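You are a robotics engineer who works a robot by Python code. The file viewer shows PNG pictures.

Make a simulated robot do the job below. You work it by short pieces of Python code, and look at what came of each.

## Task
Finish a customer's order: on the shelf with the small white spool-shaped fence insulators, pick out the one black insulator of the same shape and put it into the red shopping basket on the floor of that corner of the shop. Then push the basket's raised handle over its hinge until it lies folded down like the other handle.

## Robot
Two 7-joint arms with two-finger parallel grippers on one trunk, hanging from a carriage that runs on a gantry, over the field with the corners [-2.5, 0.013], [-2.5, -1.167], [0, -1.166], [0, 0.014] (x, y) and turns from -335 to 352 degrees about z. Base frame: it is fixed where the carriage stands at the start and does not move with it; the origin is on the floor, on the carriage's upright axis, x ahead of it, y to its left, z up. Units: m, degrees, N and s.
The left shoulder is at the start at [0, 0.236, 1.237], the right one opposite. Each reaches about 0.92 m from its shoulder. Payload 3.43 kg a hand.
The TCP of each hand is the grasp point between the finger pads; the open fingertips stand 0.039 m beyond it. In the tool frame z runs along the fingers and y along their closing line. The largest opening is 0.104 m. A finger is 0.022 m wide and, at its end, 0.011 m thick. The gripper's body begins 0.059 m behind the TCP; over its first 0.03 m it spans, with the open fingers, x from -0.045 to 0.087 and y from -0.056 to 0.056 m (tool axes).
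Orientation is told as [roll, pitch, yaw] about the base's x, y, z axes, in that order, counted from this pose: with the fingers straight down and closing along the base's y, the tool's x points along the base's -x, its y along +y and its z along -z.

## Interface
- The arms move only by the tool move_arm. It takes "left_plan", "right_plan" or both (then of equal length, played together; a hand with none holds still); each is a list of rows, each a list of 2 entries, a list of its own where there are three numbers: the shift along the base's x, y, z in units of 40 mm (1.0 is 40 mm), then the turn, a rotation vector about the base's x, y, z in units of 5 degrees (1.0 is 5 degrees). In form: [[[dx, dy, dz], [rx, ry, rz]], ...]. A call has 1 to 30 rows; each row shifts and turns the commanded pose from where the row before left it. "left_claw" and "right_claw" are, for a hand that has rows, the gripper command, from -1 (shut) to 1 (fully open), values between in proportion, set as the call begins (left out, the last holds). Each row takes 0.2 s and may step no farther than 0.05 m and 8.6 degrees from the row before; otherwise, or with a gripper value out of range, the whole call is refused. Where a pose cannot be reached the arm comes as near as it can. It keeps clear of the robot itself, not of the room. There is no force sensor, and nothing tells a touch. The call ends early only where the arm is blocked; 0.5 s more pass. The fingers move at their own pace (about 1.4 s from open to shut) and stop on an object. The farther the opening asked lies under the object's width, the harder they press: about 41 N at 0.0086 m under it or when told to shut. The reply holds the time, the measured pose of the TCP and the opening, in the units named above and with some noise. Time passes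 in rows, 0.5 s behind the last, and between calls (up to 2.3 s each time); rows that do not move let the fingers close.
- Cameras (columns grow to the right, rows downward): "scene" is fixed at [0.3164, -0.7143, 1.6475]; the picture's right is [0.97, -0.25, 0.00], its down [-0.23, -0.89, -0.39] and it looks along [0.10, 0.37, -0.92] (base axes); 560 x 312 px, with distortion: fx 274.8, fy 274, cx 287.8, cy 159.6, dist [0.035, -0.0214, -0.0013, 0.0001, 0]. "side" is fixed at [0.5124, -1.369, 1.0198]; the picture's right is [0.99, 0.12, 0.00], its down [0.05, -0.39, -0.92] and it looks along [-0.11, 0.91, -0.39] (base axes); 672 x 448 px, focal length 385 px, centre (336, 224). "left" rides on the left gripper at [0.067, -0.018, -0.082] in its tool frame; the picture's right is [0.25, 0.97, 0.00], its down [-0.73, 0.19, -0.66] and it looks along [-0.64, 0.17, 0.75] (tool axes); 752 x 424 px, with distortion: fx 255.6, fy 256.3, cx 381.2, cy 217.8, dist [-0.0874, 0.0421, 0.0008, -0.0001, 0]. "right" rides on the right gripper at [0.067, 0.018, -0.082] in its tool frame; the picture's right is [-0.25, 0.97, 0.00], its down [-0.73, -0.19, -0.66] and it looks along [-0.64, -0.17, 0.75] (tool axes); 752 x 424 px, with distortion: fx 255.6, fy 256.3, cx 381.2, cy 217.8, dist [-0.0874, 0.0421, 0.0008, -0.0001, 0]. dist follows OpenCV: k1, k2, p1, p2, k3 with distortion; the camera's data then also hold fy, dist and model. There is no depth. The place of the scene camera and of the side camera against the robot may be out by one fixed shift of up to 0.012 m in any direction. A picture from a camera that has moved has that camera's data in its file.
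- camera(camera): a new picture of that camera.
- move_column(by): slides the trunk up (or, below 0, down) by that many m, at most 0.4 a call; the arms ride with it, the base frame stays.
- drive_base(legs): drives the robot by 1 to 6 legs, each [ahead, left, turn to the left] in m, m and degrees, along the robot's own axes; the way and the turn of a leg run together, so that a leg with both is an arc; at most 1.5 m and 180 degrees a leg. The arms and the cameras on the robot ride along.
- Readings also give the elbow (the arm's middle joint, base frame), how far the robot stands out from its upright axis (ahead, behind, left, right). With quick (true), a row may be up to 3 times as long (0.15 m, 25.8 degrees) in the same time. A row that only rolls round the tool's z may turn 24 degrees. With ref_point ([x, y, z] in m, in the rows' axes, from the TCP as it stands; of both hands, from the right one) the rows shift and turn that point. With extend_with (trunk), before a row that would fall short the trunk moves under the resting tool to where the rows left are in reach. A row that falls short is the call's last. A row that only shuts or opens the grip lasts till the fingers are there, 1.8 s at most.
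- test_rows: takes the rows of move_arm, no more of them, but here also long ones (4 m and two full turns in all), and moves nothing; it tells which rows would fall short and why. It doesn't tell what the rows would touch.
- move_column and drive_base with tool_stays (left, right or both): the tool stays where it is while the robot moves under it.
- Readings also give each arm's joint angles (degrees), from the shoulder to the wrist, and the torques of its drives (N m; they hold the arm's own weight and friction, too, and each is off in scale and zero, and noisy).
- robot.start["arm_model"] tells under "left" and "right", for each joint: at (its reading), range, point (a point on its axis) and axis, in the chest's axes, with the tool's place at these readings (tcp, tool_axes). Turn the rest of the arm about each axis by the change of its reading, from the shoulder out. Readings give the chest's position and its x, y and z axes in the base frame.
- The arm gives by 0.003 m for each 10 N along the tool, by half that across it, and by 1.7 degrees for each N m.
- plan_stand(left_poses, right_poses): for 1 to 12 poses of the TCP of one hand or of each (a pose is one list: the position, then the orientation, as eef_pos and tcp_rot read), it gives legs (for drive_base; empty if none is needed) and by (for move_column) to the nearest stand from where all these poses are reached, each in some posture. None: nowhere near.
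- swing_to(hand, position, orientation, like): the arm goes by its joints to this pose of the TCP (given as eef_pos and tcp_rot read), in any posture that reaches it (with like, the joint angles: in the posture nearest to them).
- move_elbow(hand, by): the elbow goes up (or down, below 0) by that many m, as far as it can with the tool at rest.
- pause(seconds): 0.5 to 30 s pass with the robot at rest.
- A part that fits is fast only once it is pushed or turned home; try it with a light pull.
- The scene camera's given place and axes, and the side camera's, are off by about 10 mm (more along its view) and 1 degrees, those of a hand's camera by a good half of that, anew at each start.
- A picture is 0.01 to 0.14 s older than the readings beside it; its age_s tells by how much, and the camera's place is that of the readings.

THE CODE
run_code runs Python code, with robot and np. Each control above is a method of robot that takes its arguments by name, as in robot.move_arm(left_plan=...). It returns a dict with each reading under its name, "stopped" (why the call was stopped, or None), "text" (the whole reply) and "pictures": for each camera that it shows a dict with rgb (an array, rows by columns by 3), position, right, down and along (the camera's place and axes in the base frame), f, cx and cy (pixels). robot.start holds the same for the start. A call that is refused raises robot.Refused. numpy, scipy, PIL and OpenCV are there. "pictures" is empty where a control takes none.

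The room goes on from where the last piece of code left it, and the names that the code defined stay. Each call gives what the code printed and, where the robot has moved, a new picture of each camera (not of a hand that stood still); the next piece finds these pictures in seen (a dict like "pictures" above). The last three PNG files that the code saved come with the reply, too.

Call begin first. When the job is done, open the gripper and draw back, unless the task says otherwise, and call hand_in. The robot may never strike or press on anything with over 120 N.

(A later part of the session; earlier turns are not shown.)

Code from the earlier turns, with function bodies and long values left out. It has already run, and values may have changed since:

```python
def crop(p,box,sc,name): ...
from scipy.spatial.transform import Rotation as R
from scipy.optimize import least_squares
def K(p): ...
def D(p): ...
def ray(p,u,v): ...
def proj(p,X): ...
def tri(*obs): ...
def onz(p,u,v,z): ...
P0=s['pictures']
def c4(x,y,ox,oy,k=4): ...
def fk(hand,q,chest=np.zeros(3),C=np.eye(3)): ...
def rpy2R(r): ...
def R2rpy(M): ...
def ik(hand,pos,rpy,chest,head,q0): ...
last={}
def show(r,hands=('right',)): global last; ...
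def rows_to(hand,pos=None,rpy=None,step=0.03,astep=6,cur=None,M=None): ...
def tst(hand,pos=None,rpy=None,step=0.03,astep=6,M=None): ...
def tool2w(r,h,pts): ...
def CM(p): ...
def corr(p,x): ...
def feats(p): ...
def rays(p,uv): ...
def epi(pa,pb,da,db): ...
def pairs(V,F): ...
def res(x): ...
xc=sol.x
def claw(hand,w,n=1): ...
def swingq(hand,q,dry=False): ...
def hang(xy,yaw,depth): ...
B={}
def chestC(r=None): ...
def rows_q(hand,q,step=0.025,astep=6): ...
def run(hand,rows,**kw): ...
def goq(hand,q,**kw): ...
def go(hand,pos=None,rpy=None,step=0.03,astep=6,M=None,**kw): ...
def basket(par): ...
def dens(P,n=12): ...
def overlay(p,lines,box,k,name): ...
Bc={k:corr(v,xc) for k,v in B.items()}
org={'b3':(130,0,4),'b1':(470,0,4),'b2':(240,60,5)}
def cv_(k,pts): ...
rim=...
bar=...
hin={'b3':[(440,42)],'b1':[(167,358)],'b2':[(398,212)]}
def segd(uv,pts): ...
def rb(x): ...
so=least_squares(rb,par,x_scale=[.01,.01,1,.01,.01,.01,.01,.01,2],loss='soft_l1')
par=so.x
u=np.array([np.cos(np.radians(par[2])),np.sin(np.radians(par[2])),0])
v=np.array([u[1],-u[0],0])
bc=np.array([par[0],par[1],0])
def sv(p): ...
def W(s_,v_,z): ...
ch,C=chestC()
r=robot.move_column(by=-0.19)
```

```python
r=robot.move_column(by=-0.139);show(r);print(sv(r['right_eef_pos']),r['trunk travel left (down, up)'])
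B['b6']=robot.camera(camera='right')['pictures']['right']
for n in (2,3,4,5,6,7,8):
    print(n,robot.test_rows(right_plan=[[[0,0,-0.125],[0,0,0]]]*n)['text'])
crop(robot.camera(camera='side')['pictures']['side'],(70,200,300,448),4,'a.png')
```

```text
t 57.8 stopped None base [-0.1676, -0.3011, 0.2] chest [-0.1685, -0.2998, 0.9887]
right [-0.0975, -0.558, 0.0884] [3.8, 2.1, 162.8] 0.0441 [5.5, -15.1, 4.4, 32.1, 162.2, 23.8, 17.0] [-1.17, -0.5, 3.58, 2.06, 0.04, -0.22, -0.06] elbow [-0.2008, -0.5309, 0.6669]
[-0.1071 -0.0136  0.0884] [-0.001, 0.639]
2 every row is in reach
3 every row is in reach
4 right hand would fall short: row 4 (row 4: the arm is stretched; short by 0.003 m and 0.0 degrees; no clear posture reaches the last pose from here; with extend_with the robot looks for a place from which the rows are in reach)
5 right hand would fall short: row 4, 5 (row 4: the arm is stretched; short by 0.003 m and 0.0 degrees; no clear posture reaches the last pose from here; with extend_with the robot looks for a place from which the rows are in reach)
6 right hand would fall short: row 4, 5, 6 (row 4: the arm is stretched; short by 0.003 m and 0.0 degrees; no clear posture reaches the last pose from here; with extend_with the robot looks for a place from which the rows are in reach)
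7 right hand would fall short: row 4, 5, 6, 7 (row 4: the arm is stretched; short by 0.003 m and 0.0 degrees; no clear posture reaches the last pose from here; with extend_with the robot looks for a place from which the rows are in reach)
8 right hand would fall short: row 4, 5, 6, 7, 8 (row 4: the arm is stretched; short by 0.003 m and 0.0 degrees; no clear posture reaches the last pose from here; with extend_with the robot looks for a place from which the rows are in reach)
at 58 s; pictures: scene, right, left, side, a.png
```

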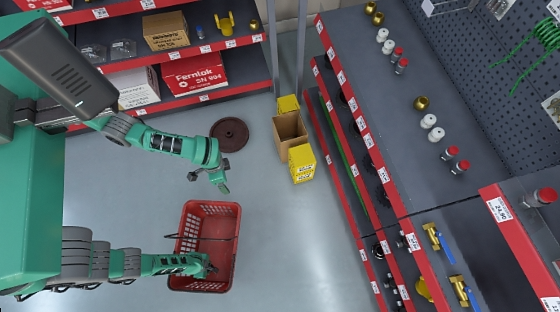

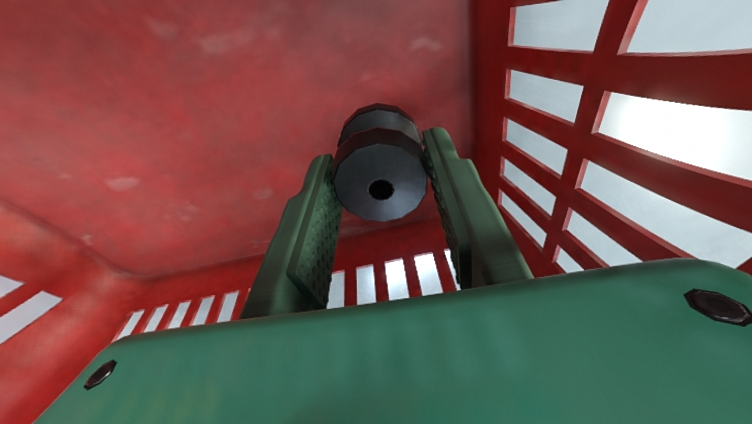

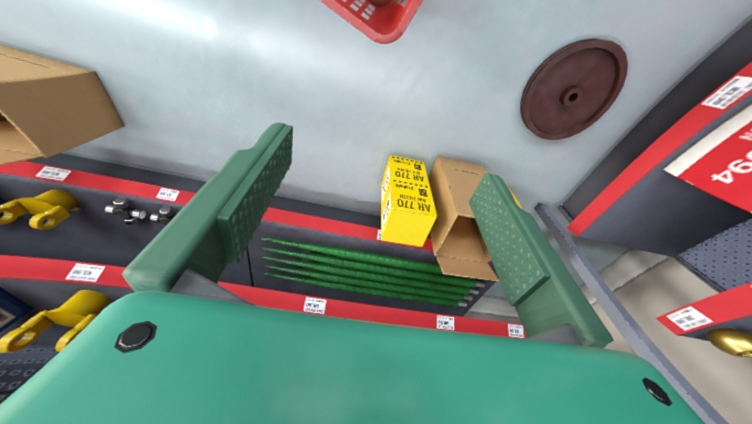

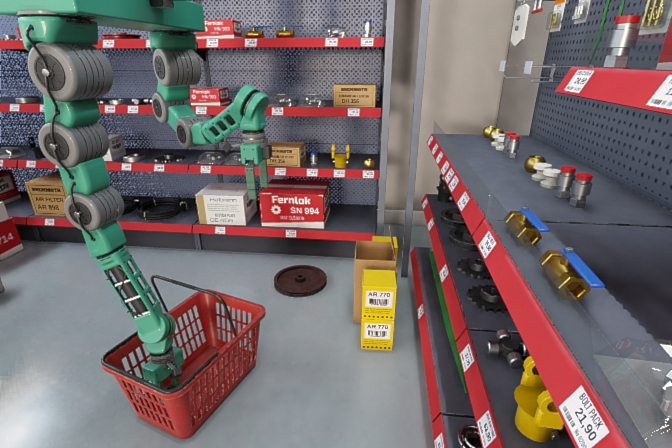

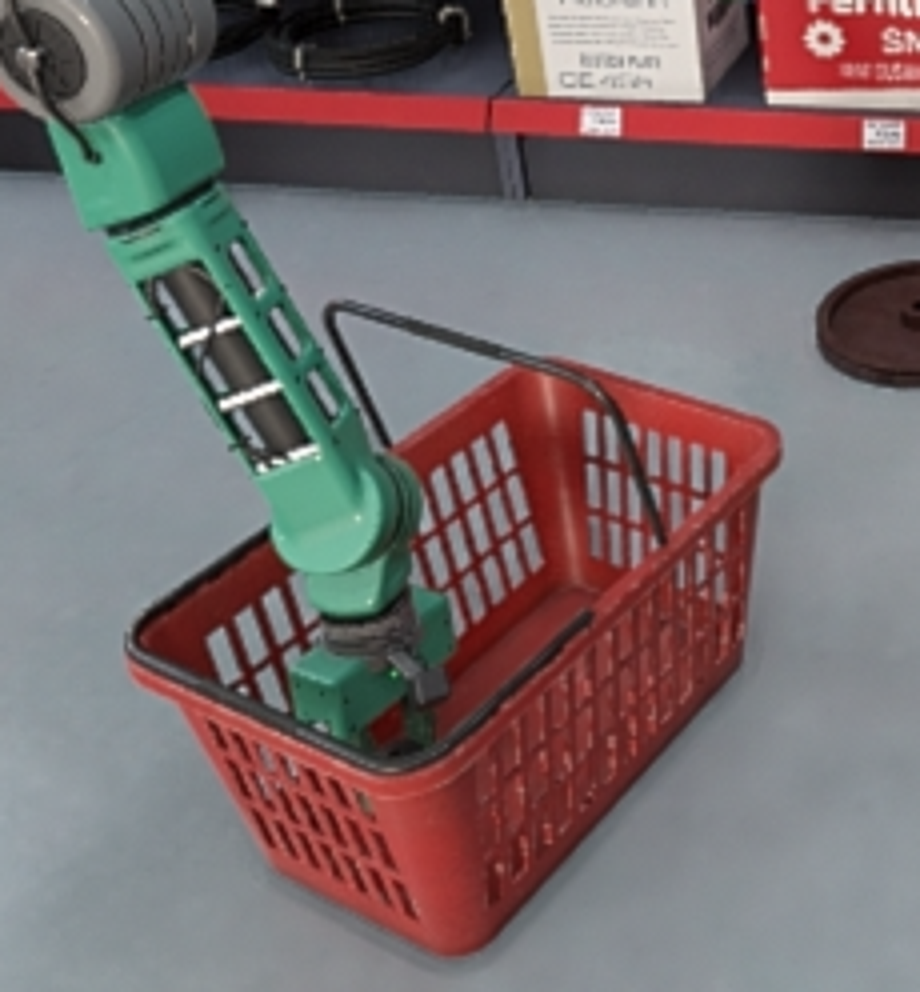

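```python
c5,c6,c4_=corr(B['b5'],xc),corr(B['b6'],xc),corr(B['b4'],xc)
print(tri((c5,211,124),(c6,122,184),(c4_,261,87.5)),tri((c5,398,35.5),(c6,425,44)),tri((c5,298,131),(c6,262,194)))
r=run('right',[[[0,0,-0.11],[0,0,0]]]*3+[[[0,0,-0.05],[0,0,0]]]*2)
print(sv(last['right_eef_pos']))
for d in ([0,0,-0.05],[-0.2,0,-0.05],[-0.4,0,-0.08]):
    print(d,robot.test_rows(right_plan=[[d,[0,0,0]]]*2)['text'])
```

```text
(array([-0.0297, -0.3788,  0.0045]), [0.001, 0.0021, 0.0013]) (array([-0.073 , -0.6052,  0.0185]), [0.001, 0.001]) (array([-0.0933, -0.4592,  0.0093]), [0.0014, 0.0014])
t 59.4 stopped None base [-0.1676, -0.3011, 0.2] chest [-0.1696, -0.2995, 0.9882]
right [-0.099, -0.5556, 0.0716] [3.8, 2.1, 162.8] 0.0441 [5.2, 2.2, -9.3, 19.5, 156.0, 13.7, 28.9] [-0.83, 2.18, 2.86, 0.53, 0.14, -0.21, -0.13] elbow [-0.1451, -0.5398, 0.6605]
[-0.1053 -0.0158  0.0716]
[0, 0, -0.05] right hand would fall short: row 2 (row 2: the arm is stretched; short by 0.004 m and 0.0 degrees; no clear posture reaches the last pose from here; with extend_with the robot looks for a place from which the rows are in reach)
[-0.2, 0, -0.05] right hand would fall short: row 2 (row 2: the arm is stretched; short by 0.009 m and 0.0 degrees; no clear posture reaches the last pose from here; with extend_with the robot looks for a place from which the rows are in reach)
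[-0.4, 0, -0.08] right hand would fall short: row 2 (row 2: the arm is stretched; short by 0.017 m and 0.0 degrees; no clear posture reaches the last pose from here; with extend_with the robot looks for a place from which the rows are in reach)
at 59 s; pictures: scene, right, side
```

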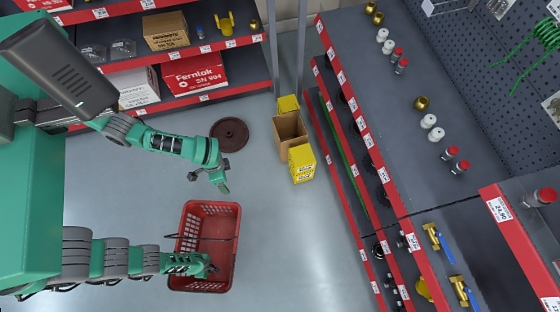

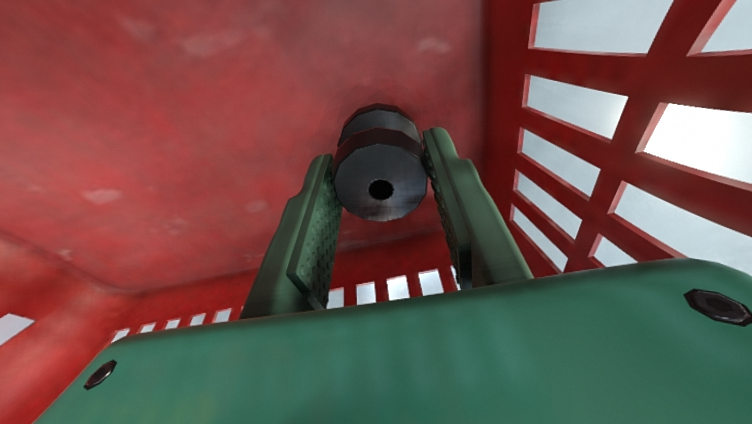

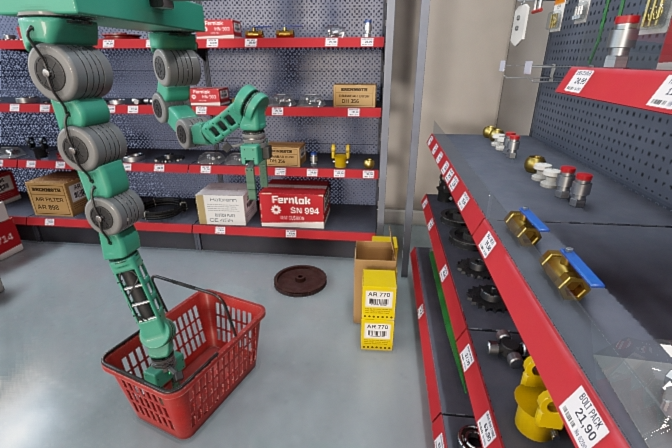

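```python
claw('right',0.0475,2)
crop(robot.camera(camera='right')['pictures']['right'],(260,40,520,260),3,'a.png')
claw('right',0.066,2)
```

```text
t 60.6 stopped None base [-0.1676, -0.3011, 0.2] chest [-0.1692, -0.2997, 0.9882]
right [-0.0982, -0.5555, 0.0712] [3.8, 2.1, 162.8] 0.0471 [5.3, 2.4, -9.6, 19.4, 155.9, 13.6, 29.0] [-0.91, 1.72, 2.66, 1.23, 0.03, -0.14, -0.07] elbow [-0.1427, -0.5354, 0.6639]
t 61.5 stopped None base [-0.1676, -0.3011, 0.2] chest [-0.1691, -0.2997, 0.9882]
right [-0.0982, -0.5555, 0.0712] [3.8, 2.1, 162.8] 0.0666 [5.3, 2.4, -9.6, 19.4, 155.9, 13.6, 29.0] [-1.58, 1.35, 3.5, 0.92, 0.15, -0.1, -0.1] elbow [-0.1427, -0.5354, 0.6639]
at 62 s; pictures: scene, right, side, a.png
```

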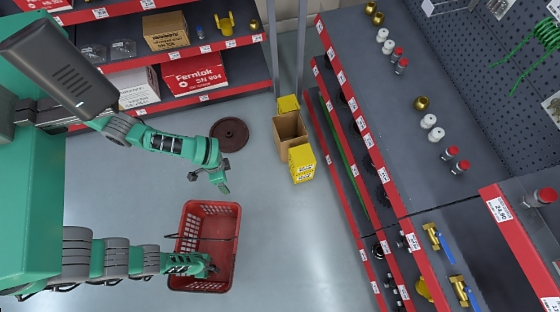

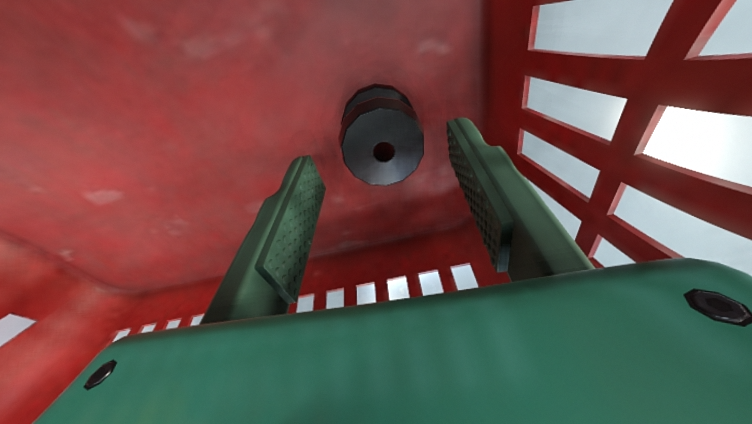

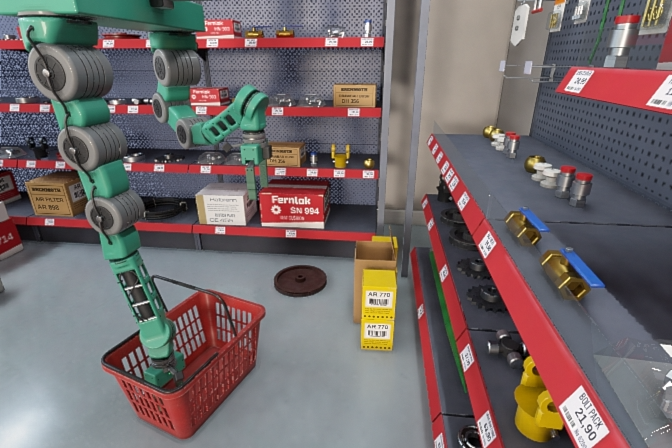

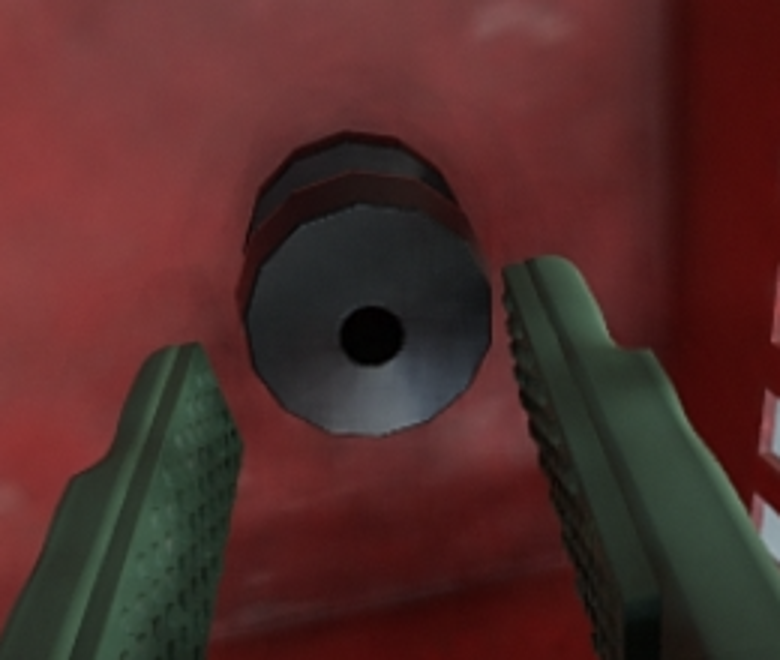

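```python
r=robot.move_column(by=0.40);show(r);print(sv(r['right_eef_pos']))
B['b7']=robot.camera(camera='right')['pictures']['right']
r=robot.move_column(by=0.10);show(r);print(sv(r['right_eef_pos']))
B['b8']=robot.camera(camera='right')['pictures']['right']
overlay(corr(B['b7'],xc),basket(par),np.array([0,0,752,424]),2,'a.png')
```

```text
t 66.8 stopped None base [-0.1676, -0.3011, 0.2] chest [-0.1679, -0.2993, 1.3844]
right [-0.0974, -0.5577, 0.4708] [3.8, 2.1, 162.8] 0.0666 [5.5, -3.0, 2.3, 12.4, 155.2, 13.0, 29.8] [-1.96, -0.09, 3.86, 0.36, 0.19, 0.08, -0.06] elbow [-0.1388, -0.5382, 1.0589]
[-0.1068 -0.0136  0.4708]
t 68.5 stopped None base [-0.1676, -0.3011, 0.2] chest [-0.1675, -0.2997, 1.4794]
right [-0.098, -0.5577, 0.5712] [3.8, 2.1, 162.8] 0.0666 [5.4, -8.2, 12.9, 6.9, 155.1, 13.0, 30.1] [-2.29, 0.95, 4.52, 1.07, 0.17, 0.02, -0.1] elbow [-0.139, -0.5395, 1.1618]
[-0.107  -0.0141  0.5712]
at 68 s; pictures: scene, right, left, side, a.png
```

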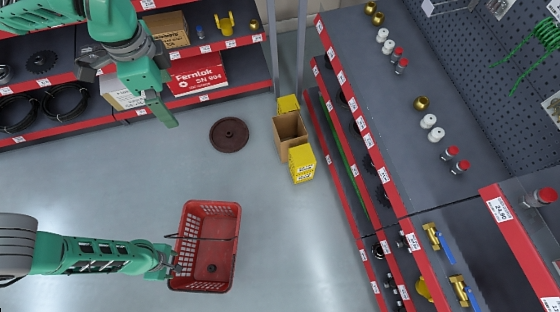

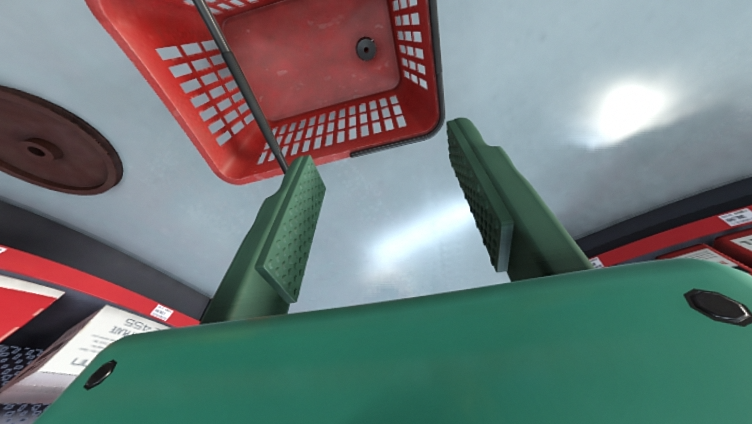

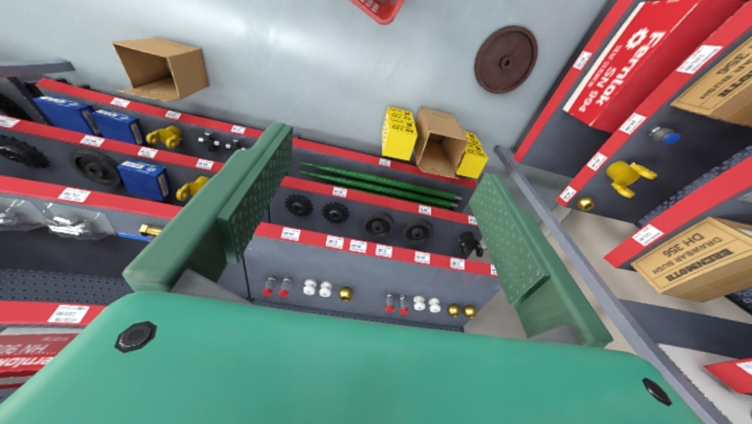

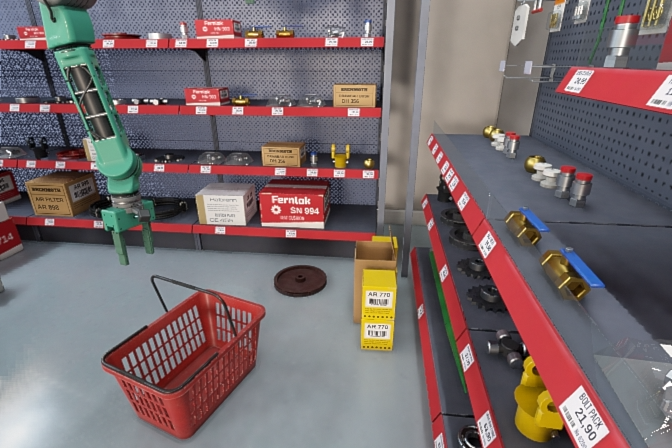

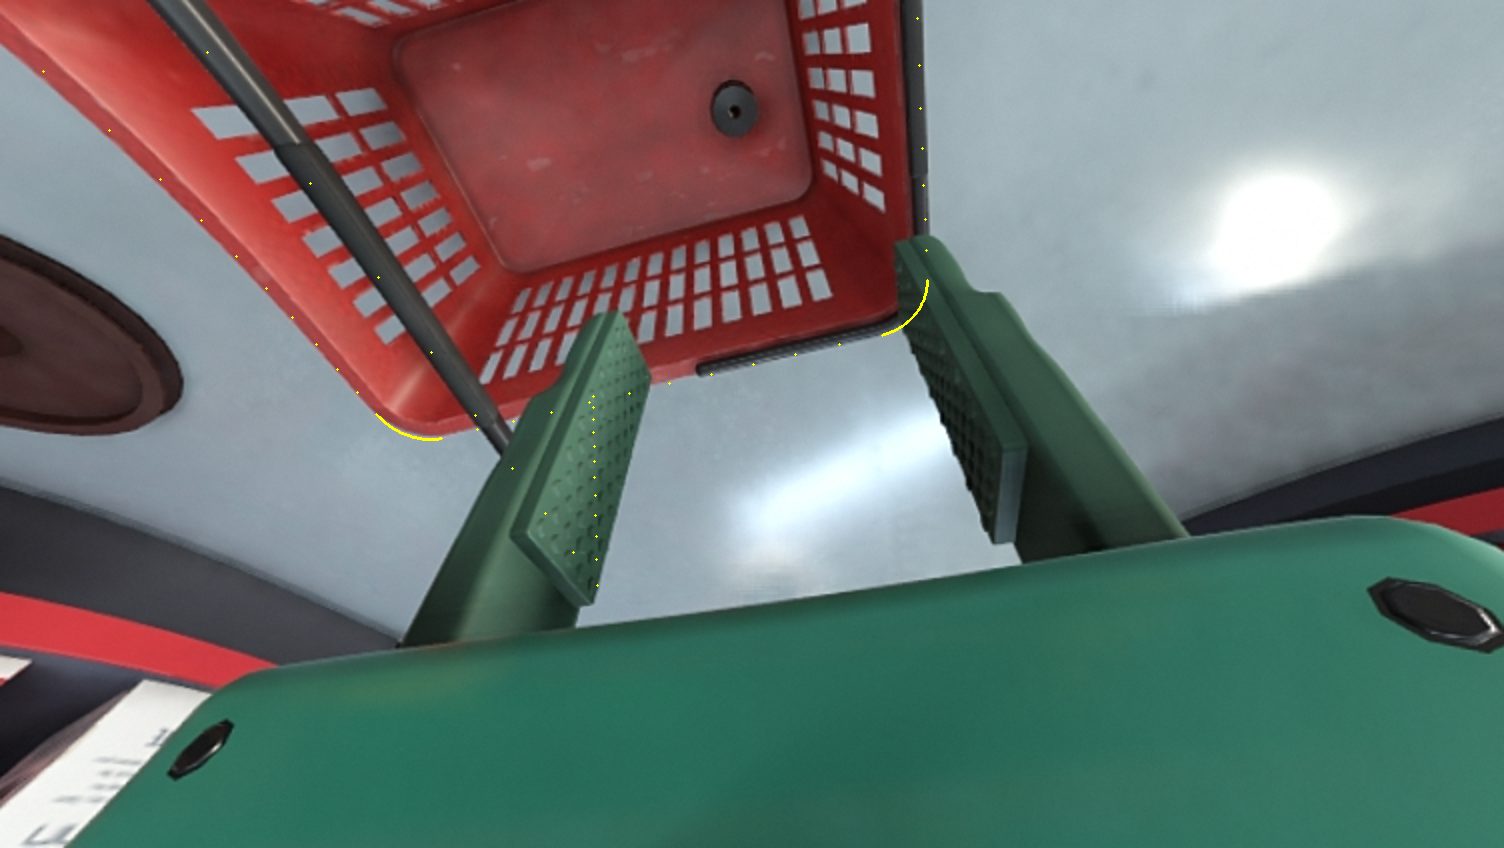

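```python
Bc['b7']=corr(B['b7'],xc);Bc['b4']=corr(B['b4'],xc);org['b7']=(0,0,2);org['b4']=(0,0,2)
rim['b7']=[(0,42),(180,215),(340,385),(405,432),(440,435),(660,382)];bar['b7']=[(172,10),(250,105),(335,205),(420,315),(495,430)]
rim['b4']=[(470,468),(550,449)];bar['b4']=[(10,145),(150,255),(300,385),(410,505),(480,585)]
def rb(x):
    r_,h_=basket(x);o=[]
    for k in Bc:
        o.append(segd(proj(Bc[k],dens(r_,20)),cv_(k,rim[k])))
        o.append(segd(proj(Bc[k],dens(h_[1:3],30)),cv_(k,bar[k])))
        if k in hin:o.append(proj(Bc[k],h_[0])[0]-cv_(k,hin[k])[0])
    return np.concatenate(o)
so=least_squares(rb,par,x_scale=[.01,.01,1,.01,.01,.01,.01,.01,2],loss='soft_l1');par=so.x;print(par,np.abs(so.fun).mean(),np.abs(so.fun).max())
u=np.array([np.cos(np.radians(par[2])),np.sin(np.radians(par[2])),0]);v=np.array([u[1],-u[0],0]);bc=np.array([par[0],par[1],0])
print([sv(a) for a in basket(par)[1]])
ez=np.array([0,0,1.])
def toolM(lam):
    l=np.radians(lam);d=-u*np.sin(l)-ez*np.cos(l);x=v;return np.c_[x,np.cross(d,x),d]
HS,HZ,HL=par[6],par[5]+.005,par[7]
def barpos(th): return W(HS+HL*np.cos(np.radians(th)),0,HZ+HL*np.sin(np.radians(th)))
def pushpose(th,lam,back=0,depth=0.024):
    l=np.radians(lam);n=u*np.cos(l)-ez*np.sin(l);M=toolM(lam)
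    return barpos(th)-(0.018+back)*n-depth*M[:,2],M
q=np.array([30,-30,20,70,150,70,0.])
for th,lam in[(102,10),(90,10),(70,15),(50,22),(30,28),(0,10)]:
    p,M=pushpose(th,lam);q,e,ea=ik('right',p,R2rpy(M),[-0.361,-0.158,1.03],20,q);print(th,p,R2rpy(M).round(1),q.round(0),round(e,4))
```

```text
[ -0.0473  -0.4627  71.2948   0.4299   0.2999   0.2249   0.0397   0.1686
 101.189 ] 1.1369793588857546 4.3445999888646805
[array([0.0397, 0.1419, 0.2299]), array([0.007 , 0.1419, 0.3953]), array([ 0.007 , -0.1419,  0.3953]), array([ 0.0397, -0.1419,  0.2299])]
102 [-0.0502 -0.4712  0.4216] [ 10.    0.  161.3] [ 33. -45.  33.  89. 142.  94. -21.] 0.0
90 [-0.0389 -0.438   0.4253] [ 10.    0.  161.3] [ 25. -44.  34.  89. 141.  97. -14.] 0.0
70 [-0.0197 -0.3811  0.4162] [ 15.    0.  161.3] [ 10. -38.  33.  83. 135. 103.  -1.] 0.0
50 [-0.0023 -0.3297  0.388 ] [ 22.    0.  161.3] [ -3. -26.  29.  71. 129. 108.   9.] 0.0
30 [ 0.0108 -0.2912  0.3438] [ 28.    0.  161.3] [-10. -10.  21.  54. 128. 107.  19.] 0.0
0 [ 0.0151 -0.2782  0.2566] [ 10.    0.  161.3] [ -4.  -4.  11.  48. 151.  73.  27.] 0.0
at 68 s; pictures: none, as the robot has not moved
```

```python
rows=rows_q('right',[42,-42,30,85,142,90,-30],step=0.025)
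r=run('right',rows,right_claw=-1)
if r:
    x,y,h=last['robot x, y, heading']
    r=robot.drive_base(legs=[[-0.361-x,-0.158-y,0],[0,0,20-h]]);show(r,('left','right'));print(sv(r['right_eef_pos']))
```

```text
target [-0.0183 -0.7235  0.837 ] [ 10.7494  -3.4281 144.4168] n 18 zmin 0.5708909770476449
t 72.6 stopped None base [-0.1676, -0.3011, 0.2] chest [-0.1682, -0.2998, 1.4733]
right [-0.0178, -0.7242, 0.8373] [10.6, -3.3, 144.6] 0.0 [42.1, -64.9, 78.6, 48.4, 146.5, 76.1, -22.6] [-0.68, 0.86, 12.89, 10.51, -0.18, -0.05, -0.06] elbow [-0.218, -0.4892, 1.2566]
t 75.6 stopped None base [-0.366, -0.1587, 20.6] chest [-0.3635, -0.1567, 1.4744]
left [-0.0466, -0.0634, 1.1862] [0.0, -0.1, 20.2] 0.1039 [-38.0, -36.2, 90.9, 59.4, 63.0, -151.4, 101.0] [-1.56, 11.5, 17.47, 9.03, 0.02, -0.15, 0.12] elbow [-0.3923, 0.0447, 1.2811]
right [-0.078, -0.5036, 0.8369] [10.7, -3.3, 164.6] 0.0 [42.1, -64.8, 78.5, 48.2, 146.4, 76.1, -22.6] [-1.0, 0.27, 13.1, 10.39, -0.04, -0.18, -0.15] elbow [-0.3482, -0.3501, 1.2574]
[-0.0486 -0.0159  0.8369]
at 76 s; pictures: scene, right, left, side
```

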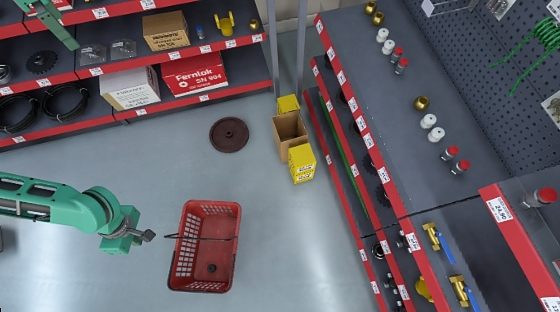

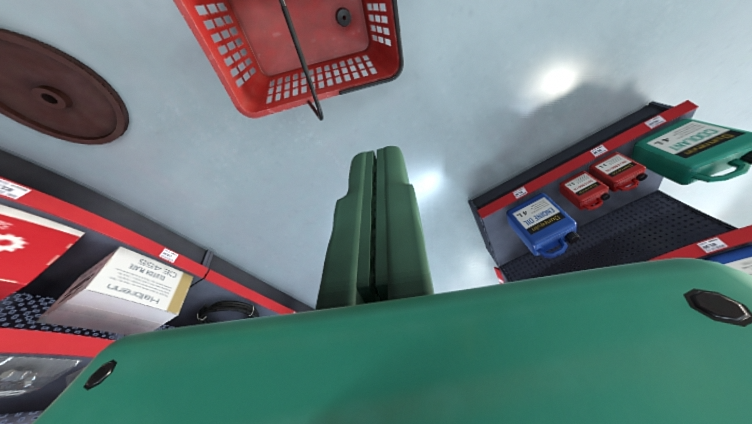

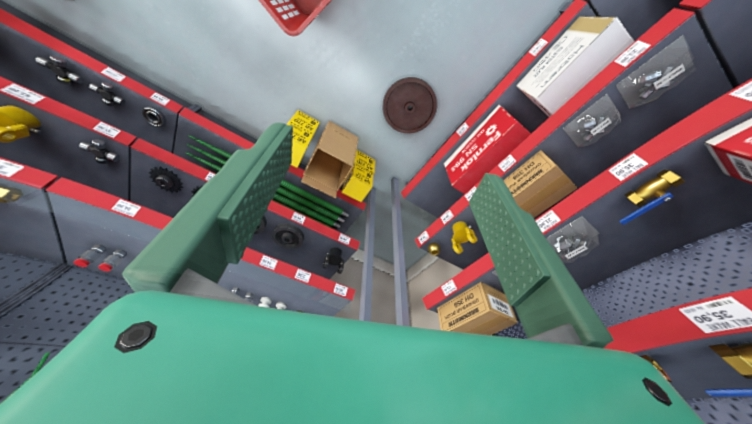

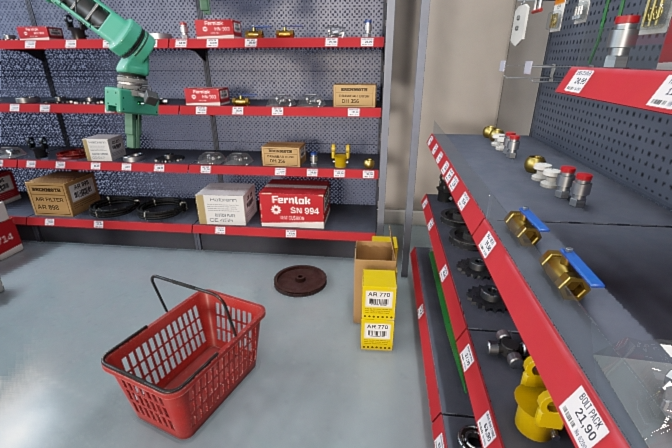

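```python
r=robot.move_column(by=-0.36);show(r)
r=robot.move_column(by=-0.07,tool_stays='right');show(r);print(sv(r['right_eef_pos']))
p,M=pushpose(101,10,back=0.022)
r=go('right',p,M=M,step=0.012);print(sv(last['right_eef_pos']))
def look(n=1):
    pr=robot.camera(camera='right')['pictures']['right']
    crop(robot.camera(camera='side')['pictures']['side'],(70,200,300,448),4,'a.png')
    crop(robot.camera(camera='scene')['pictures']['scene'],(130,160,280,305),6,'b.png')
    return pr
pr=look()
overlay(corr(pr,xc),basket(par),np.array([0,0,752,424]),2,'c.png')
```

```text
t 80.5 stopped None base [-0.366, -0.1587, 20.6] chest [-0.3643, -0.158, 1.1173]
right [-0.0777, -0.5044, 0.477] [10.7, -3.3, 164.6] 0.0 [42.1, -63.8, 77.1, 48.9, 146.4, 76.2, -22.7] [-1.83, 1.46, 12.17, 10.03, 0.05, -0.18, 0.04] elbow [-0.3514, -0.356, 0.8966]
t 82.3 stopped None base [-0.366, -0.1587, 20.6] chest [-0.3642, -0.1578, 1.0436]
right [-0.0779, -0.5042, 0.4775] [10.7, -3.3, 164.6] 0.0 [42.0, -67.4, 67.4, 75.6, 141.0, 93.0, -31.9] [-1.62, 0.46, 11.82, 10.96, -0.06, -0.24, 0.01] elbow [-0.3839, -0.3348, 0.8171]
[-0.0491 -0.0157  0.4775]
t 83.8 stopped None base [-0.366, -0.1587, 20.6] chest [-0.3641, -0.1562, 1.0331]
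right [-0.0559, -0.4903, 0.4251] [9.9, 0.0, 161.4] 0.0 [38.0, -58.9, 60.1, 70.7, 144.5, 86.1, -20.9] [-1.66, 1.07, 12.89, 11.14, -0.01, 0.07, -0.07] elbow [-0.3765, -0.3487, 0.7885]
[-0.0289  0.0007  0.4251]
at 84 s; pictures: scene, right, left, side, a.png, b.png, c.png
```

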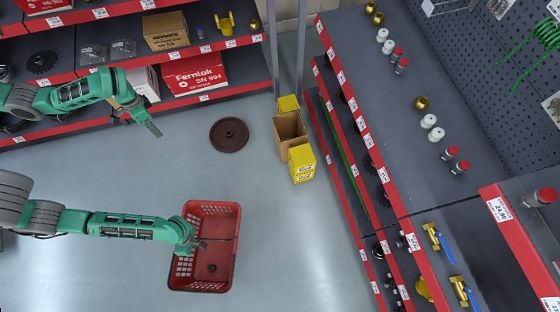

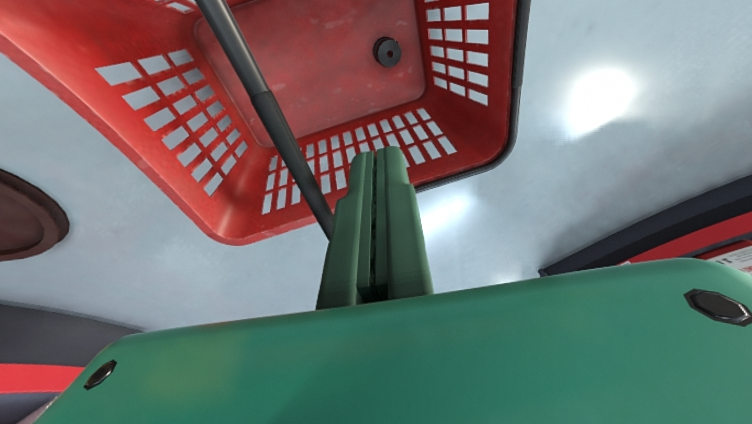

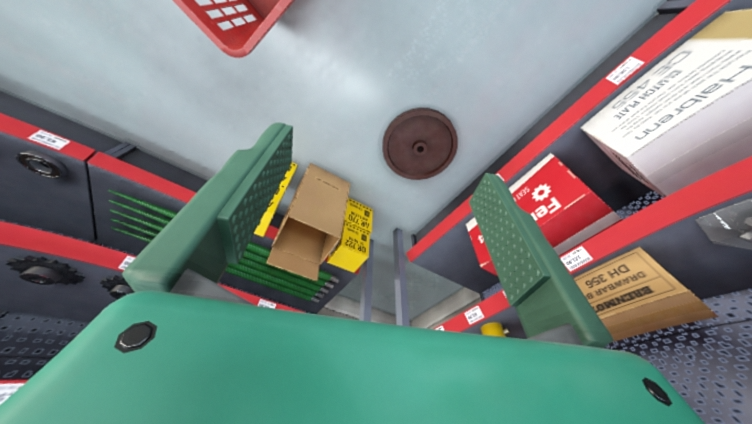

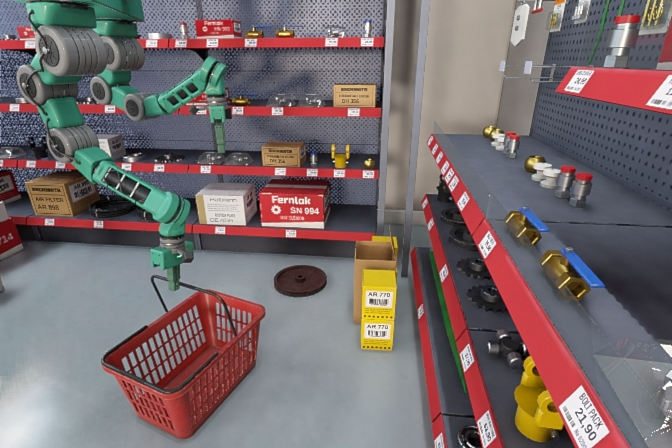

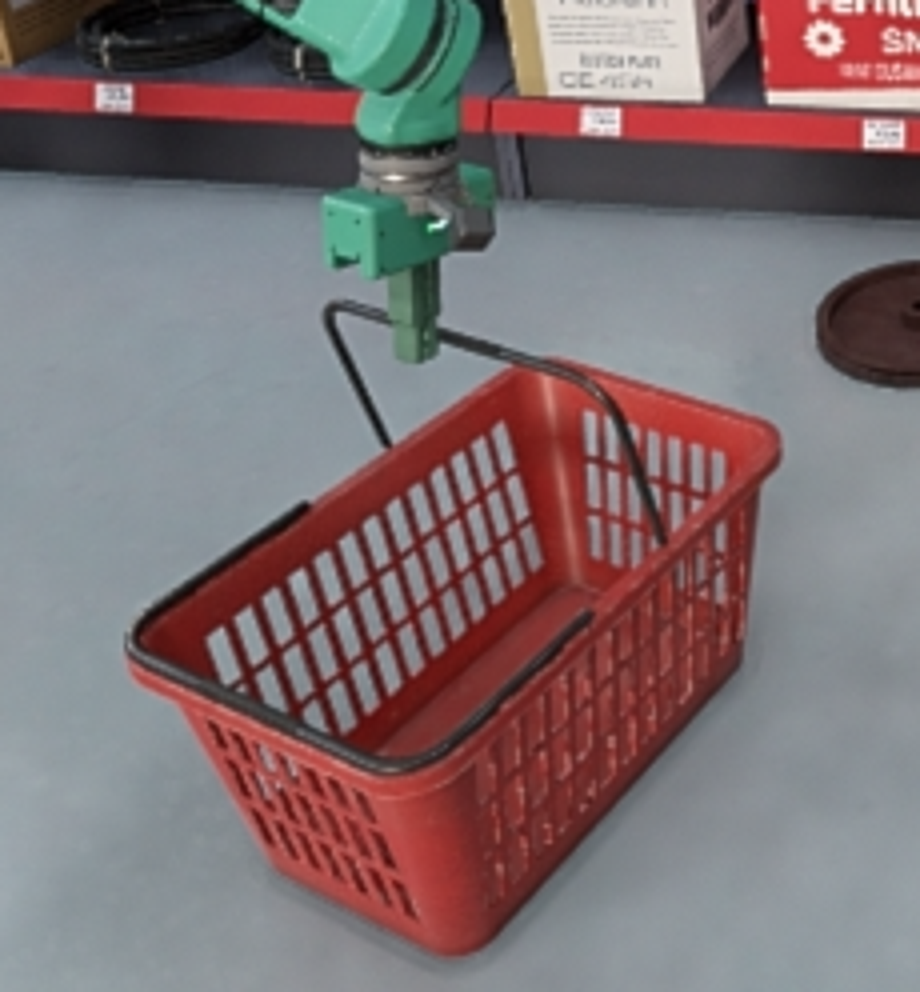

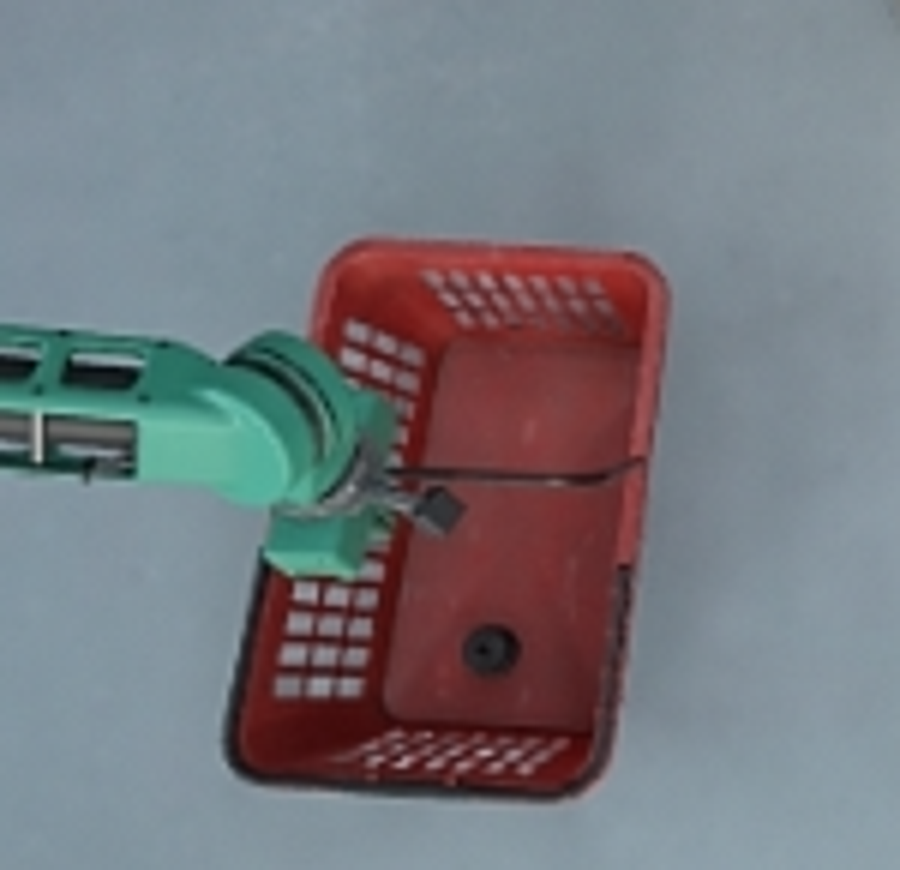

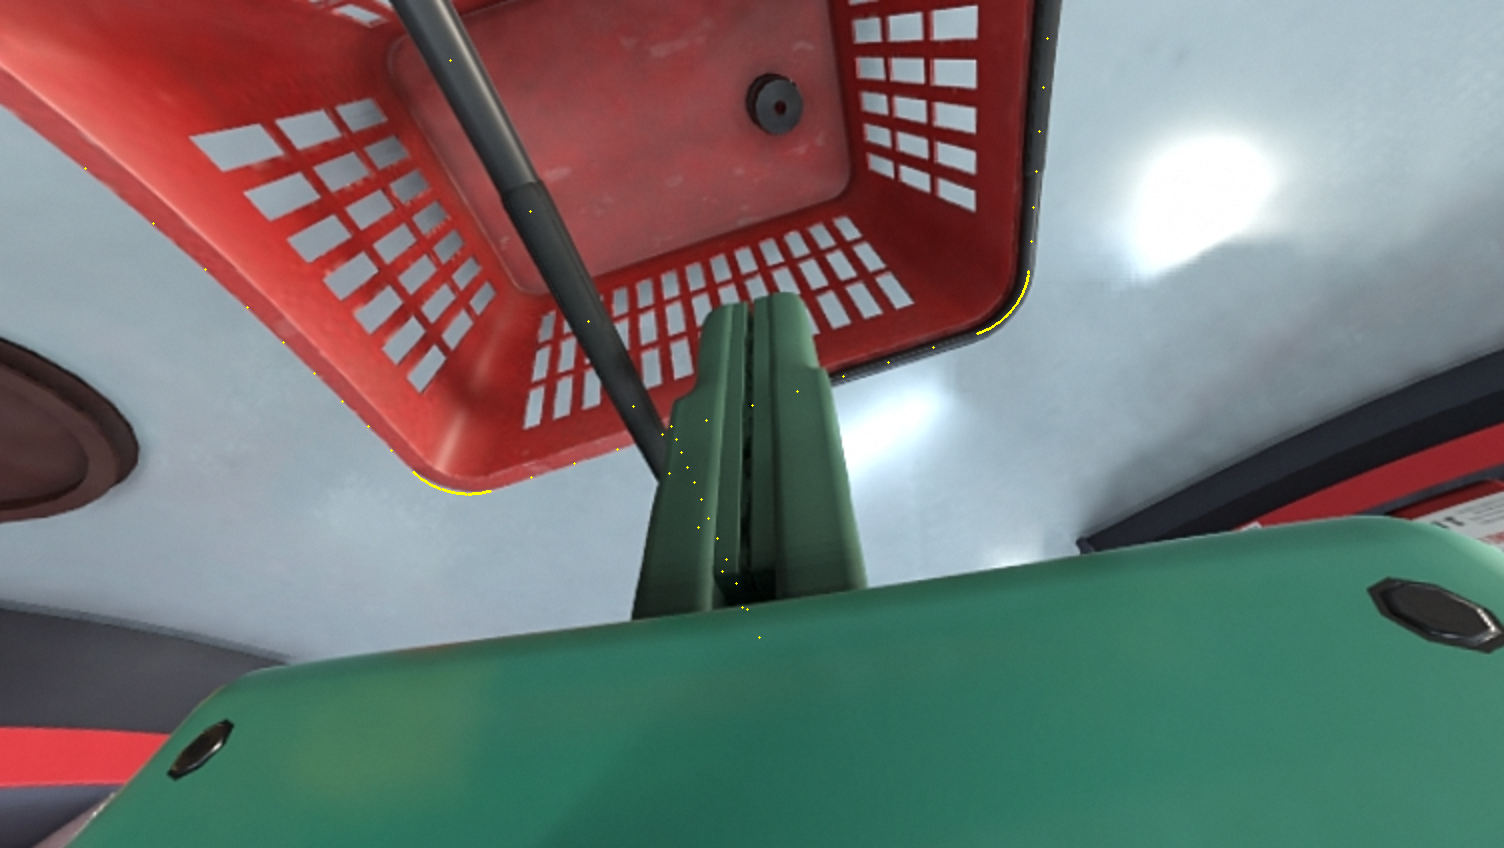

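```python
def rows_poses(poses,hand='right'):
    p0=np.array(last[hand+'_eef_pos']);M0=rpy2R(last[hand+'_tcp_rot']);rows=[]
    for p,M in poses:
        rows.append([((p-p0)/.04).tolist(),(np.degrees(R.from_matrix(M@M0.T).as_rotvec())/5).tolist()]);p0,M0=p,M
    return rows
poses=[pushpose(101,10,back=b) for b in (0.015,0.009,0.004,0)]+[pushpose(t,l) for t,l in zip(np.linspace(99,78,10),np.linspace(10,13,10))]
r=run('right',rows_poses(poses));print(sv(last['right_eef_pos']))
pr=look()
pp=par.copy();pp[8]=78
overlay(corr(pr,xc),basket(pp),np.array([0,0,752,424]),2,'c.png')
```

```text
t 87.1 stopped None base [-0.366, -0.1587, 20.6] chest [-0.3638, -0.1584, 1.0291]
right [-0.0282, -0.4038, 0.4213] [13.1, 0.1, 161.4] 0.0 [15.6, -53.1, 57.0, 69.9, 139.2, 94.7, -2.4] [-0.96, 1.6, 13.05, 11.01, -0.03, -0.17, -0.03] elbow [-0.3643, -0.3842, 0.7728]
[ 0.0619 -0.0008  0.4213]
at 87 s; pictures: scene, right, side, a.png, b.png, c.png
```

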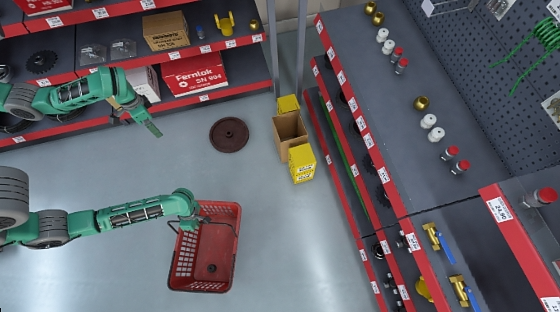

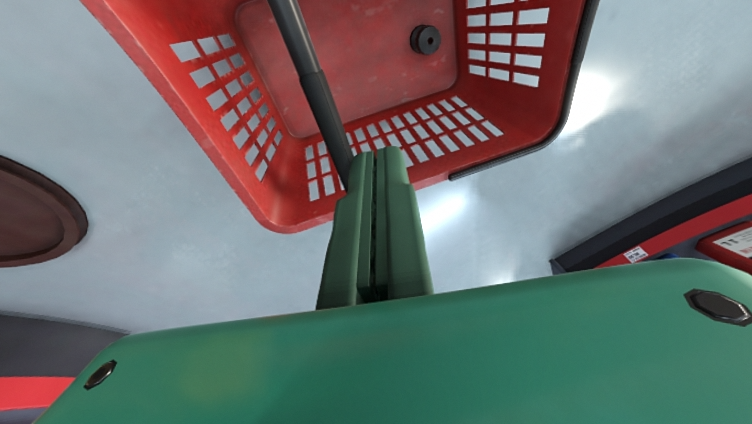

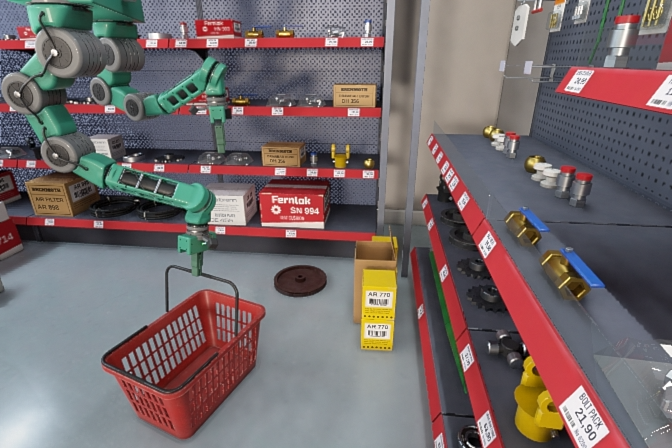

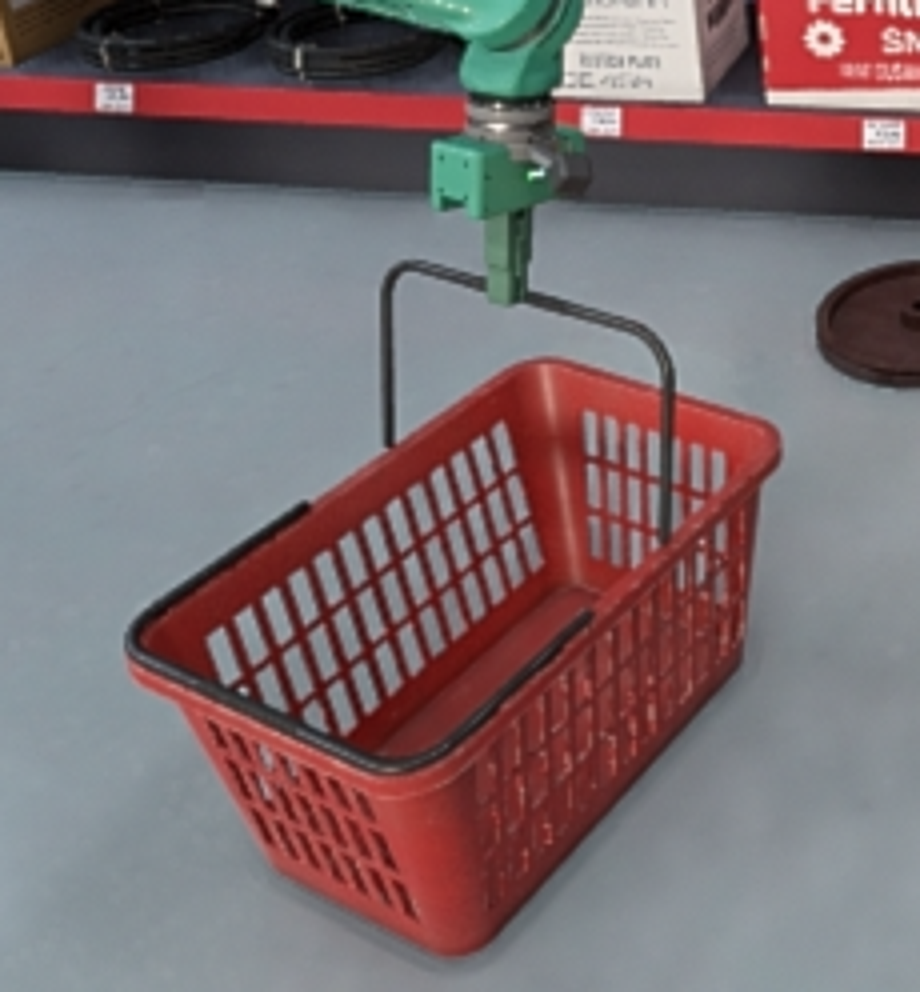

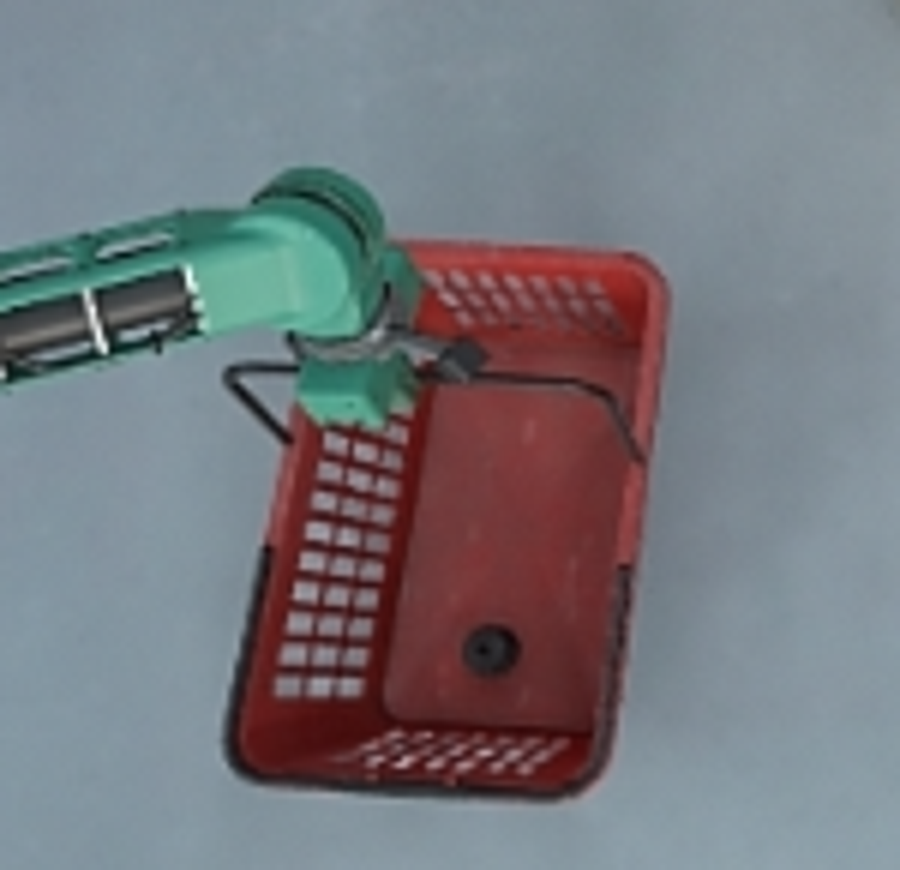

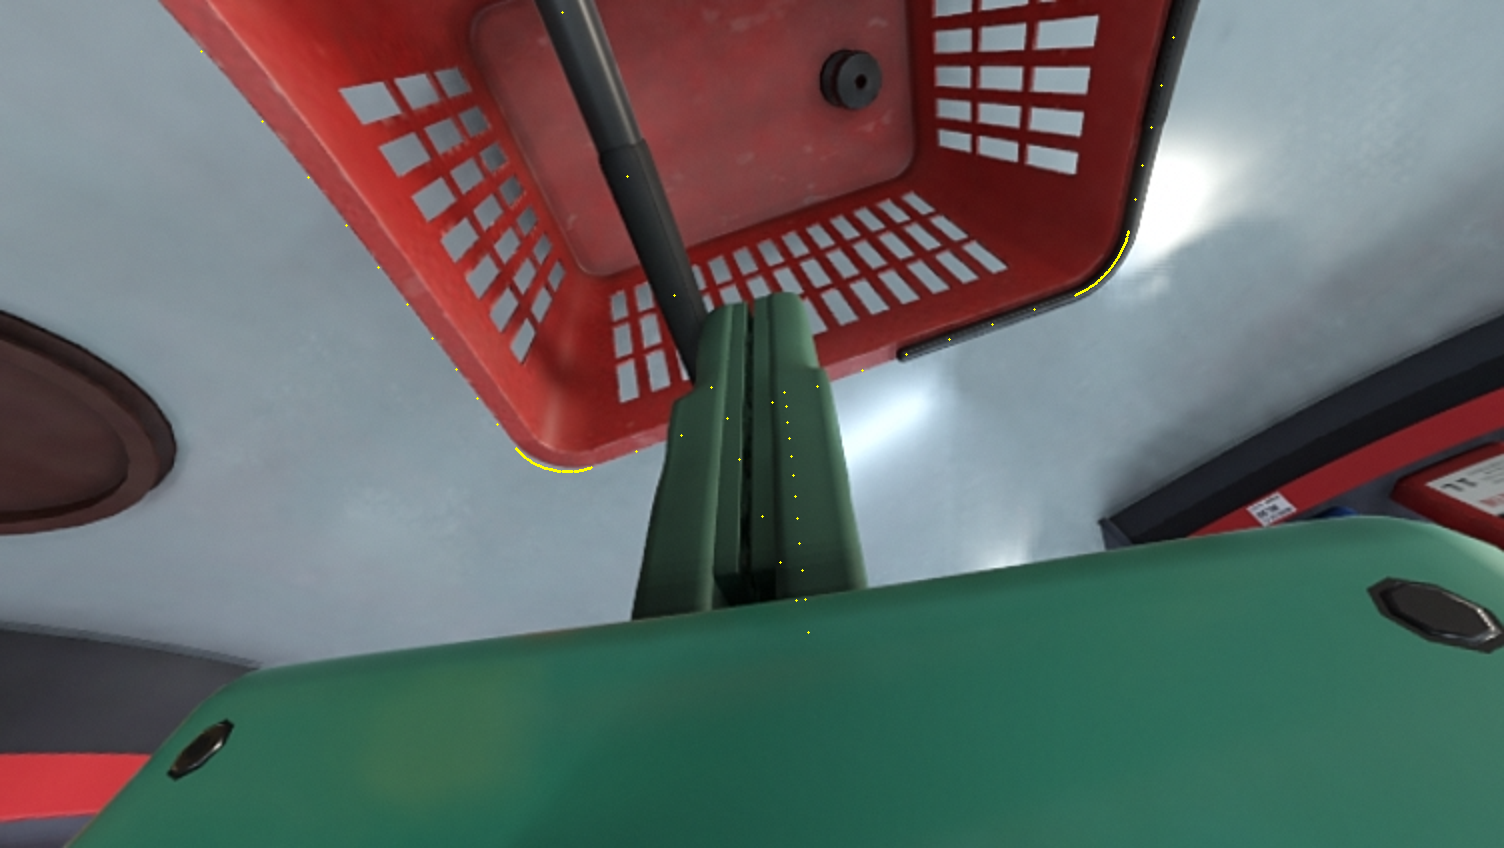

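```python
poses=[pushpose(t,l) for t,l in zip(np.linspace(76,50,12),np.linspace(14,26,12))]
r=run('right',rows_poses(poses));print(sv(last['right_eef_pos']))
pr=look()
pp[8]=50
overlay(corr(pr,xc),basket(pp),np.array([0,0,752,424]),2,'c.png')
```

```text
t 90.0 stopped None base [-0.366, -0.1587, 20.6] chest [-0.3644, -0.1576, 1.0339]
right [-0.0013, -0.3252, 0.3898] [25.8, 0.1, 161.0] 0.0 [-4.1, -31.5, 51.1, 48.8, 128.2, 105.3, 14.1] [-2.11, 8.56, 13.89, 10.22, -0.28, 0.1, -0.13] elbow [-0.2775, -0.3773, 0.758]
[ 0.145  -0.0005  0.3898]
at 90 s; pictures: scene, right, side, a.png, b.png, c.png
```

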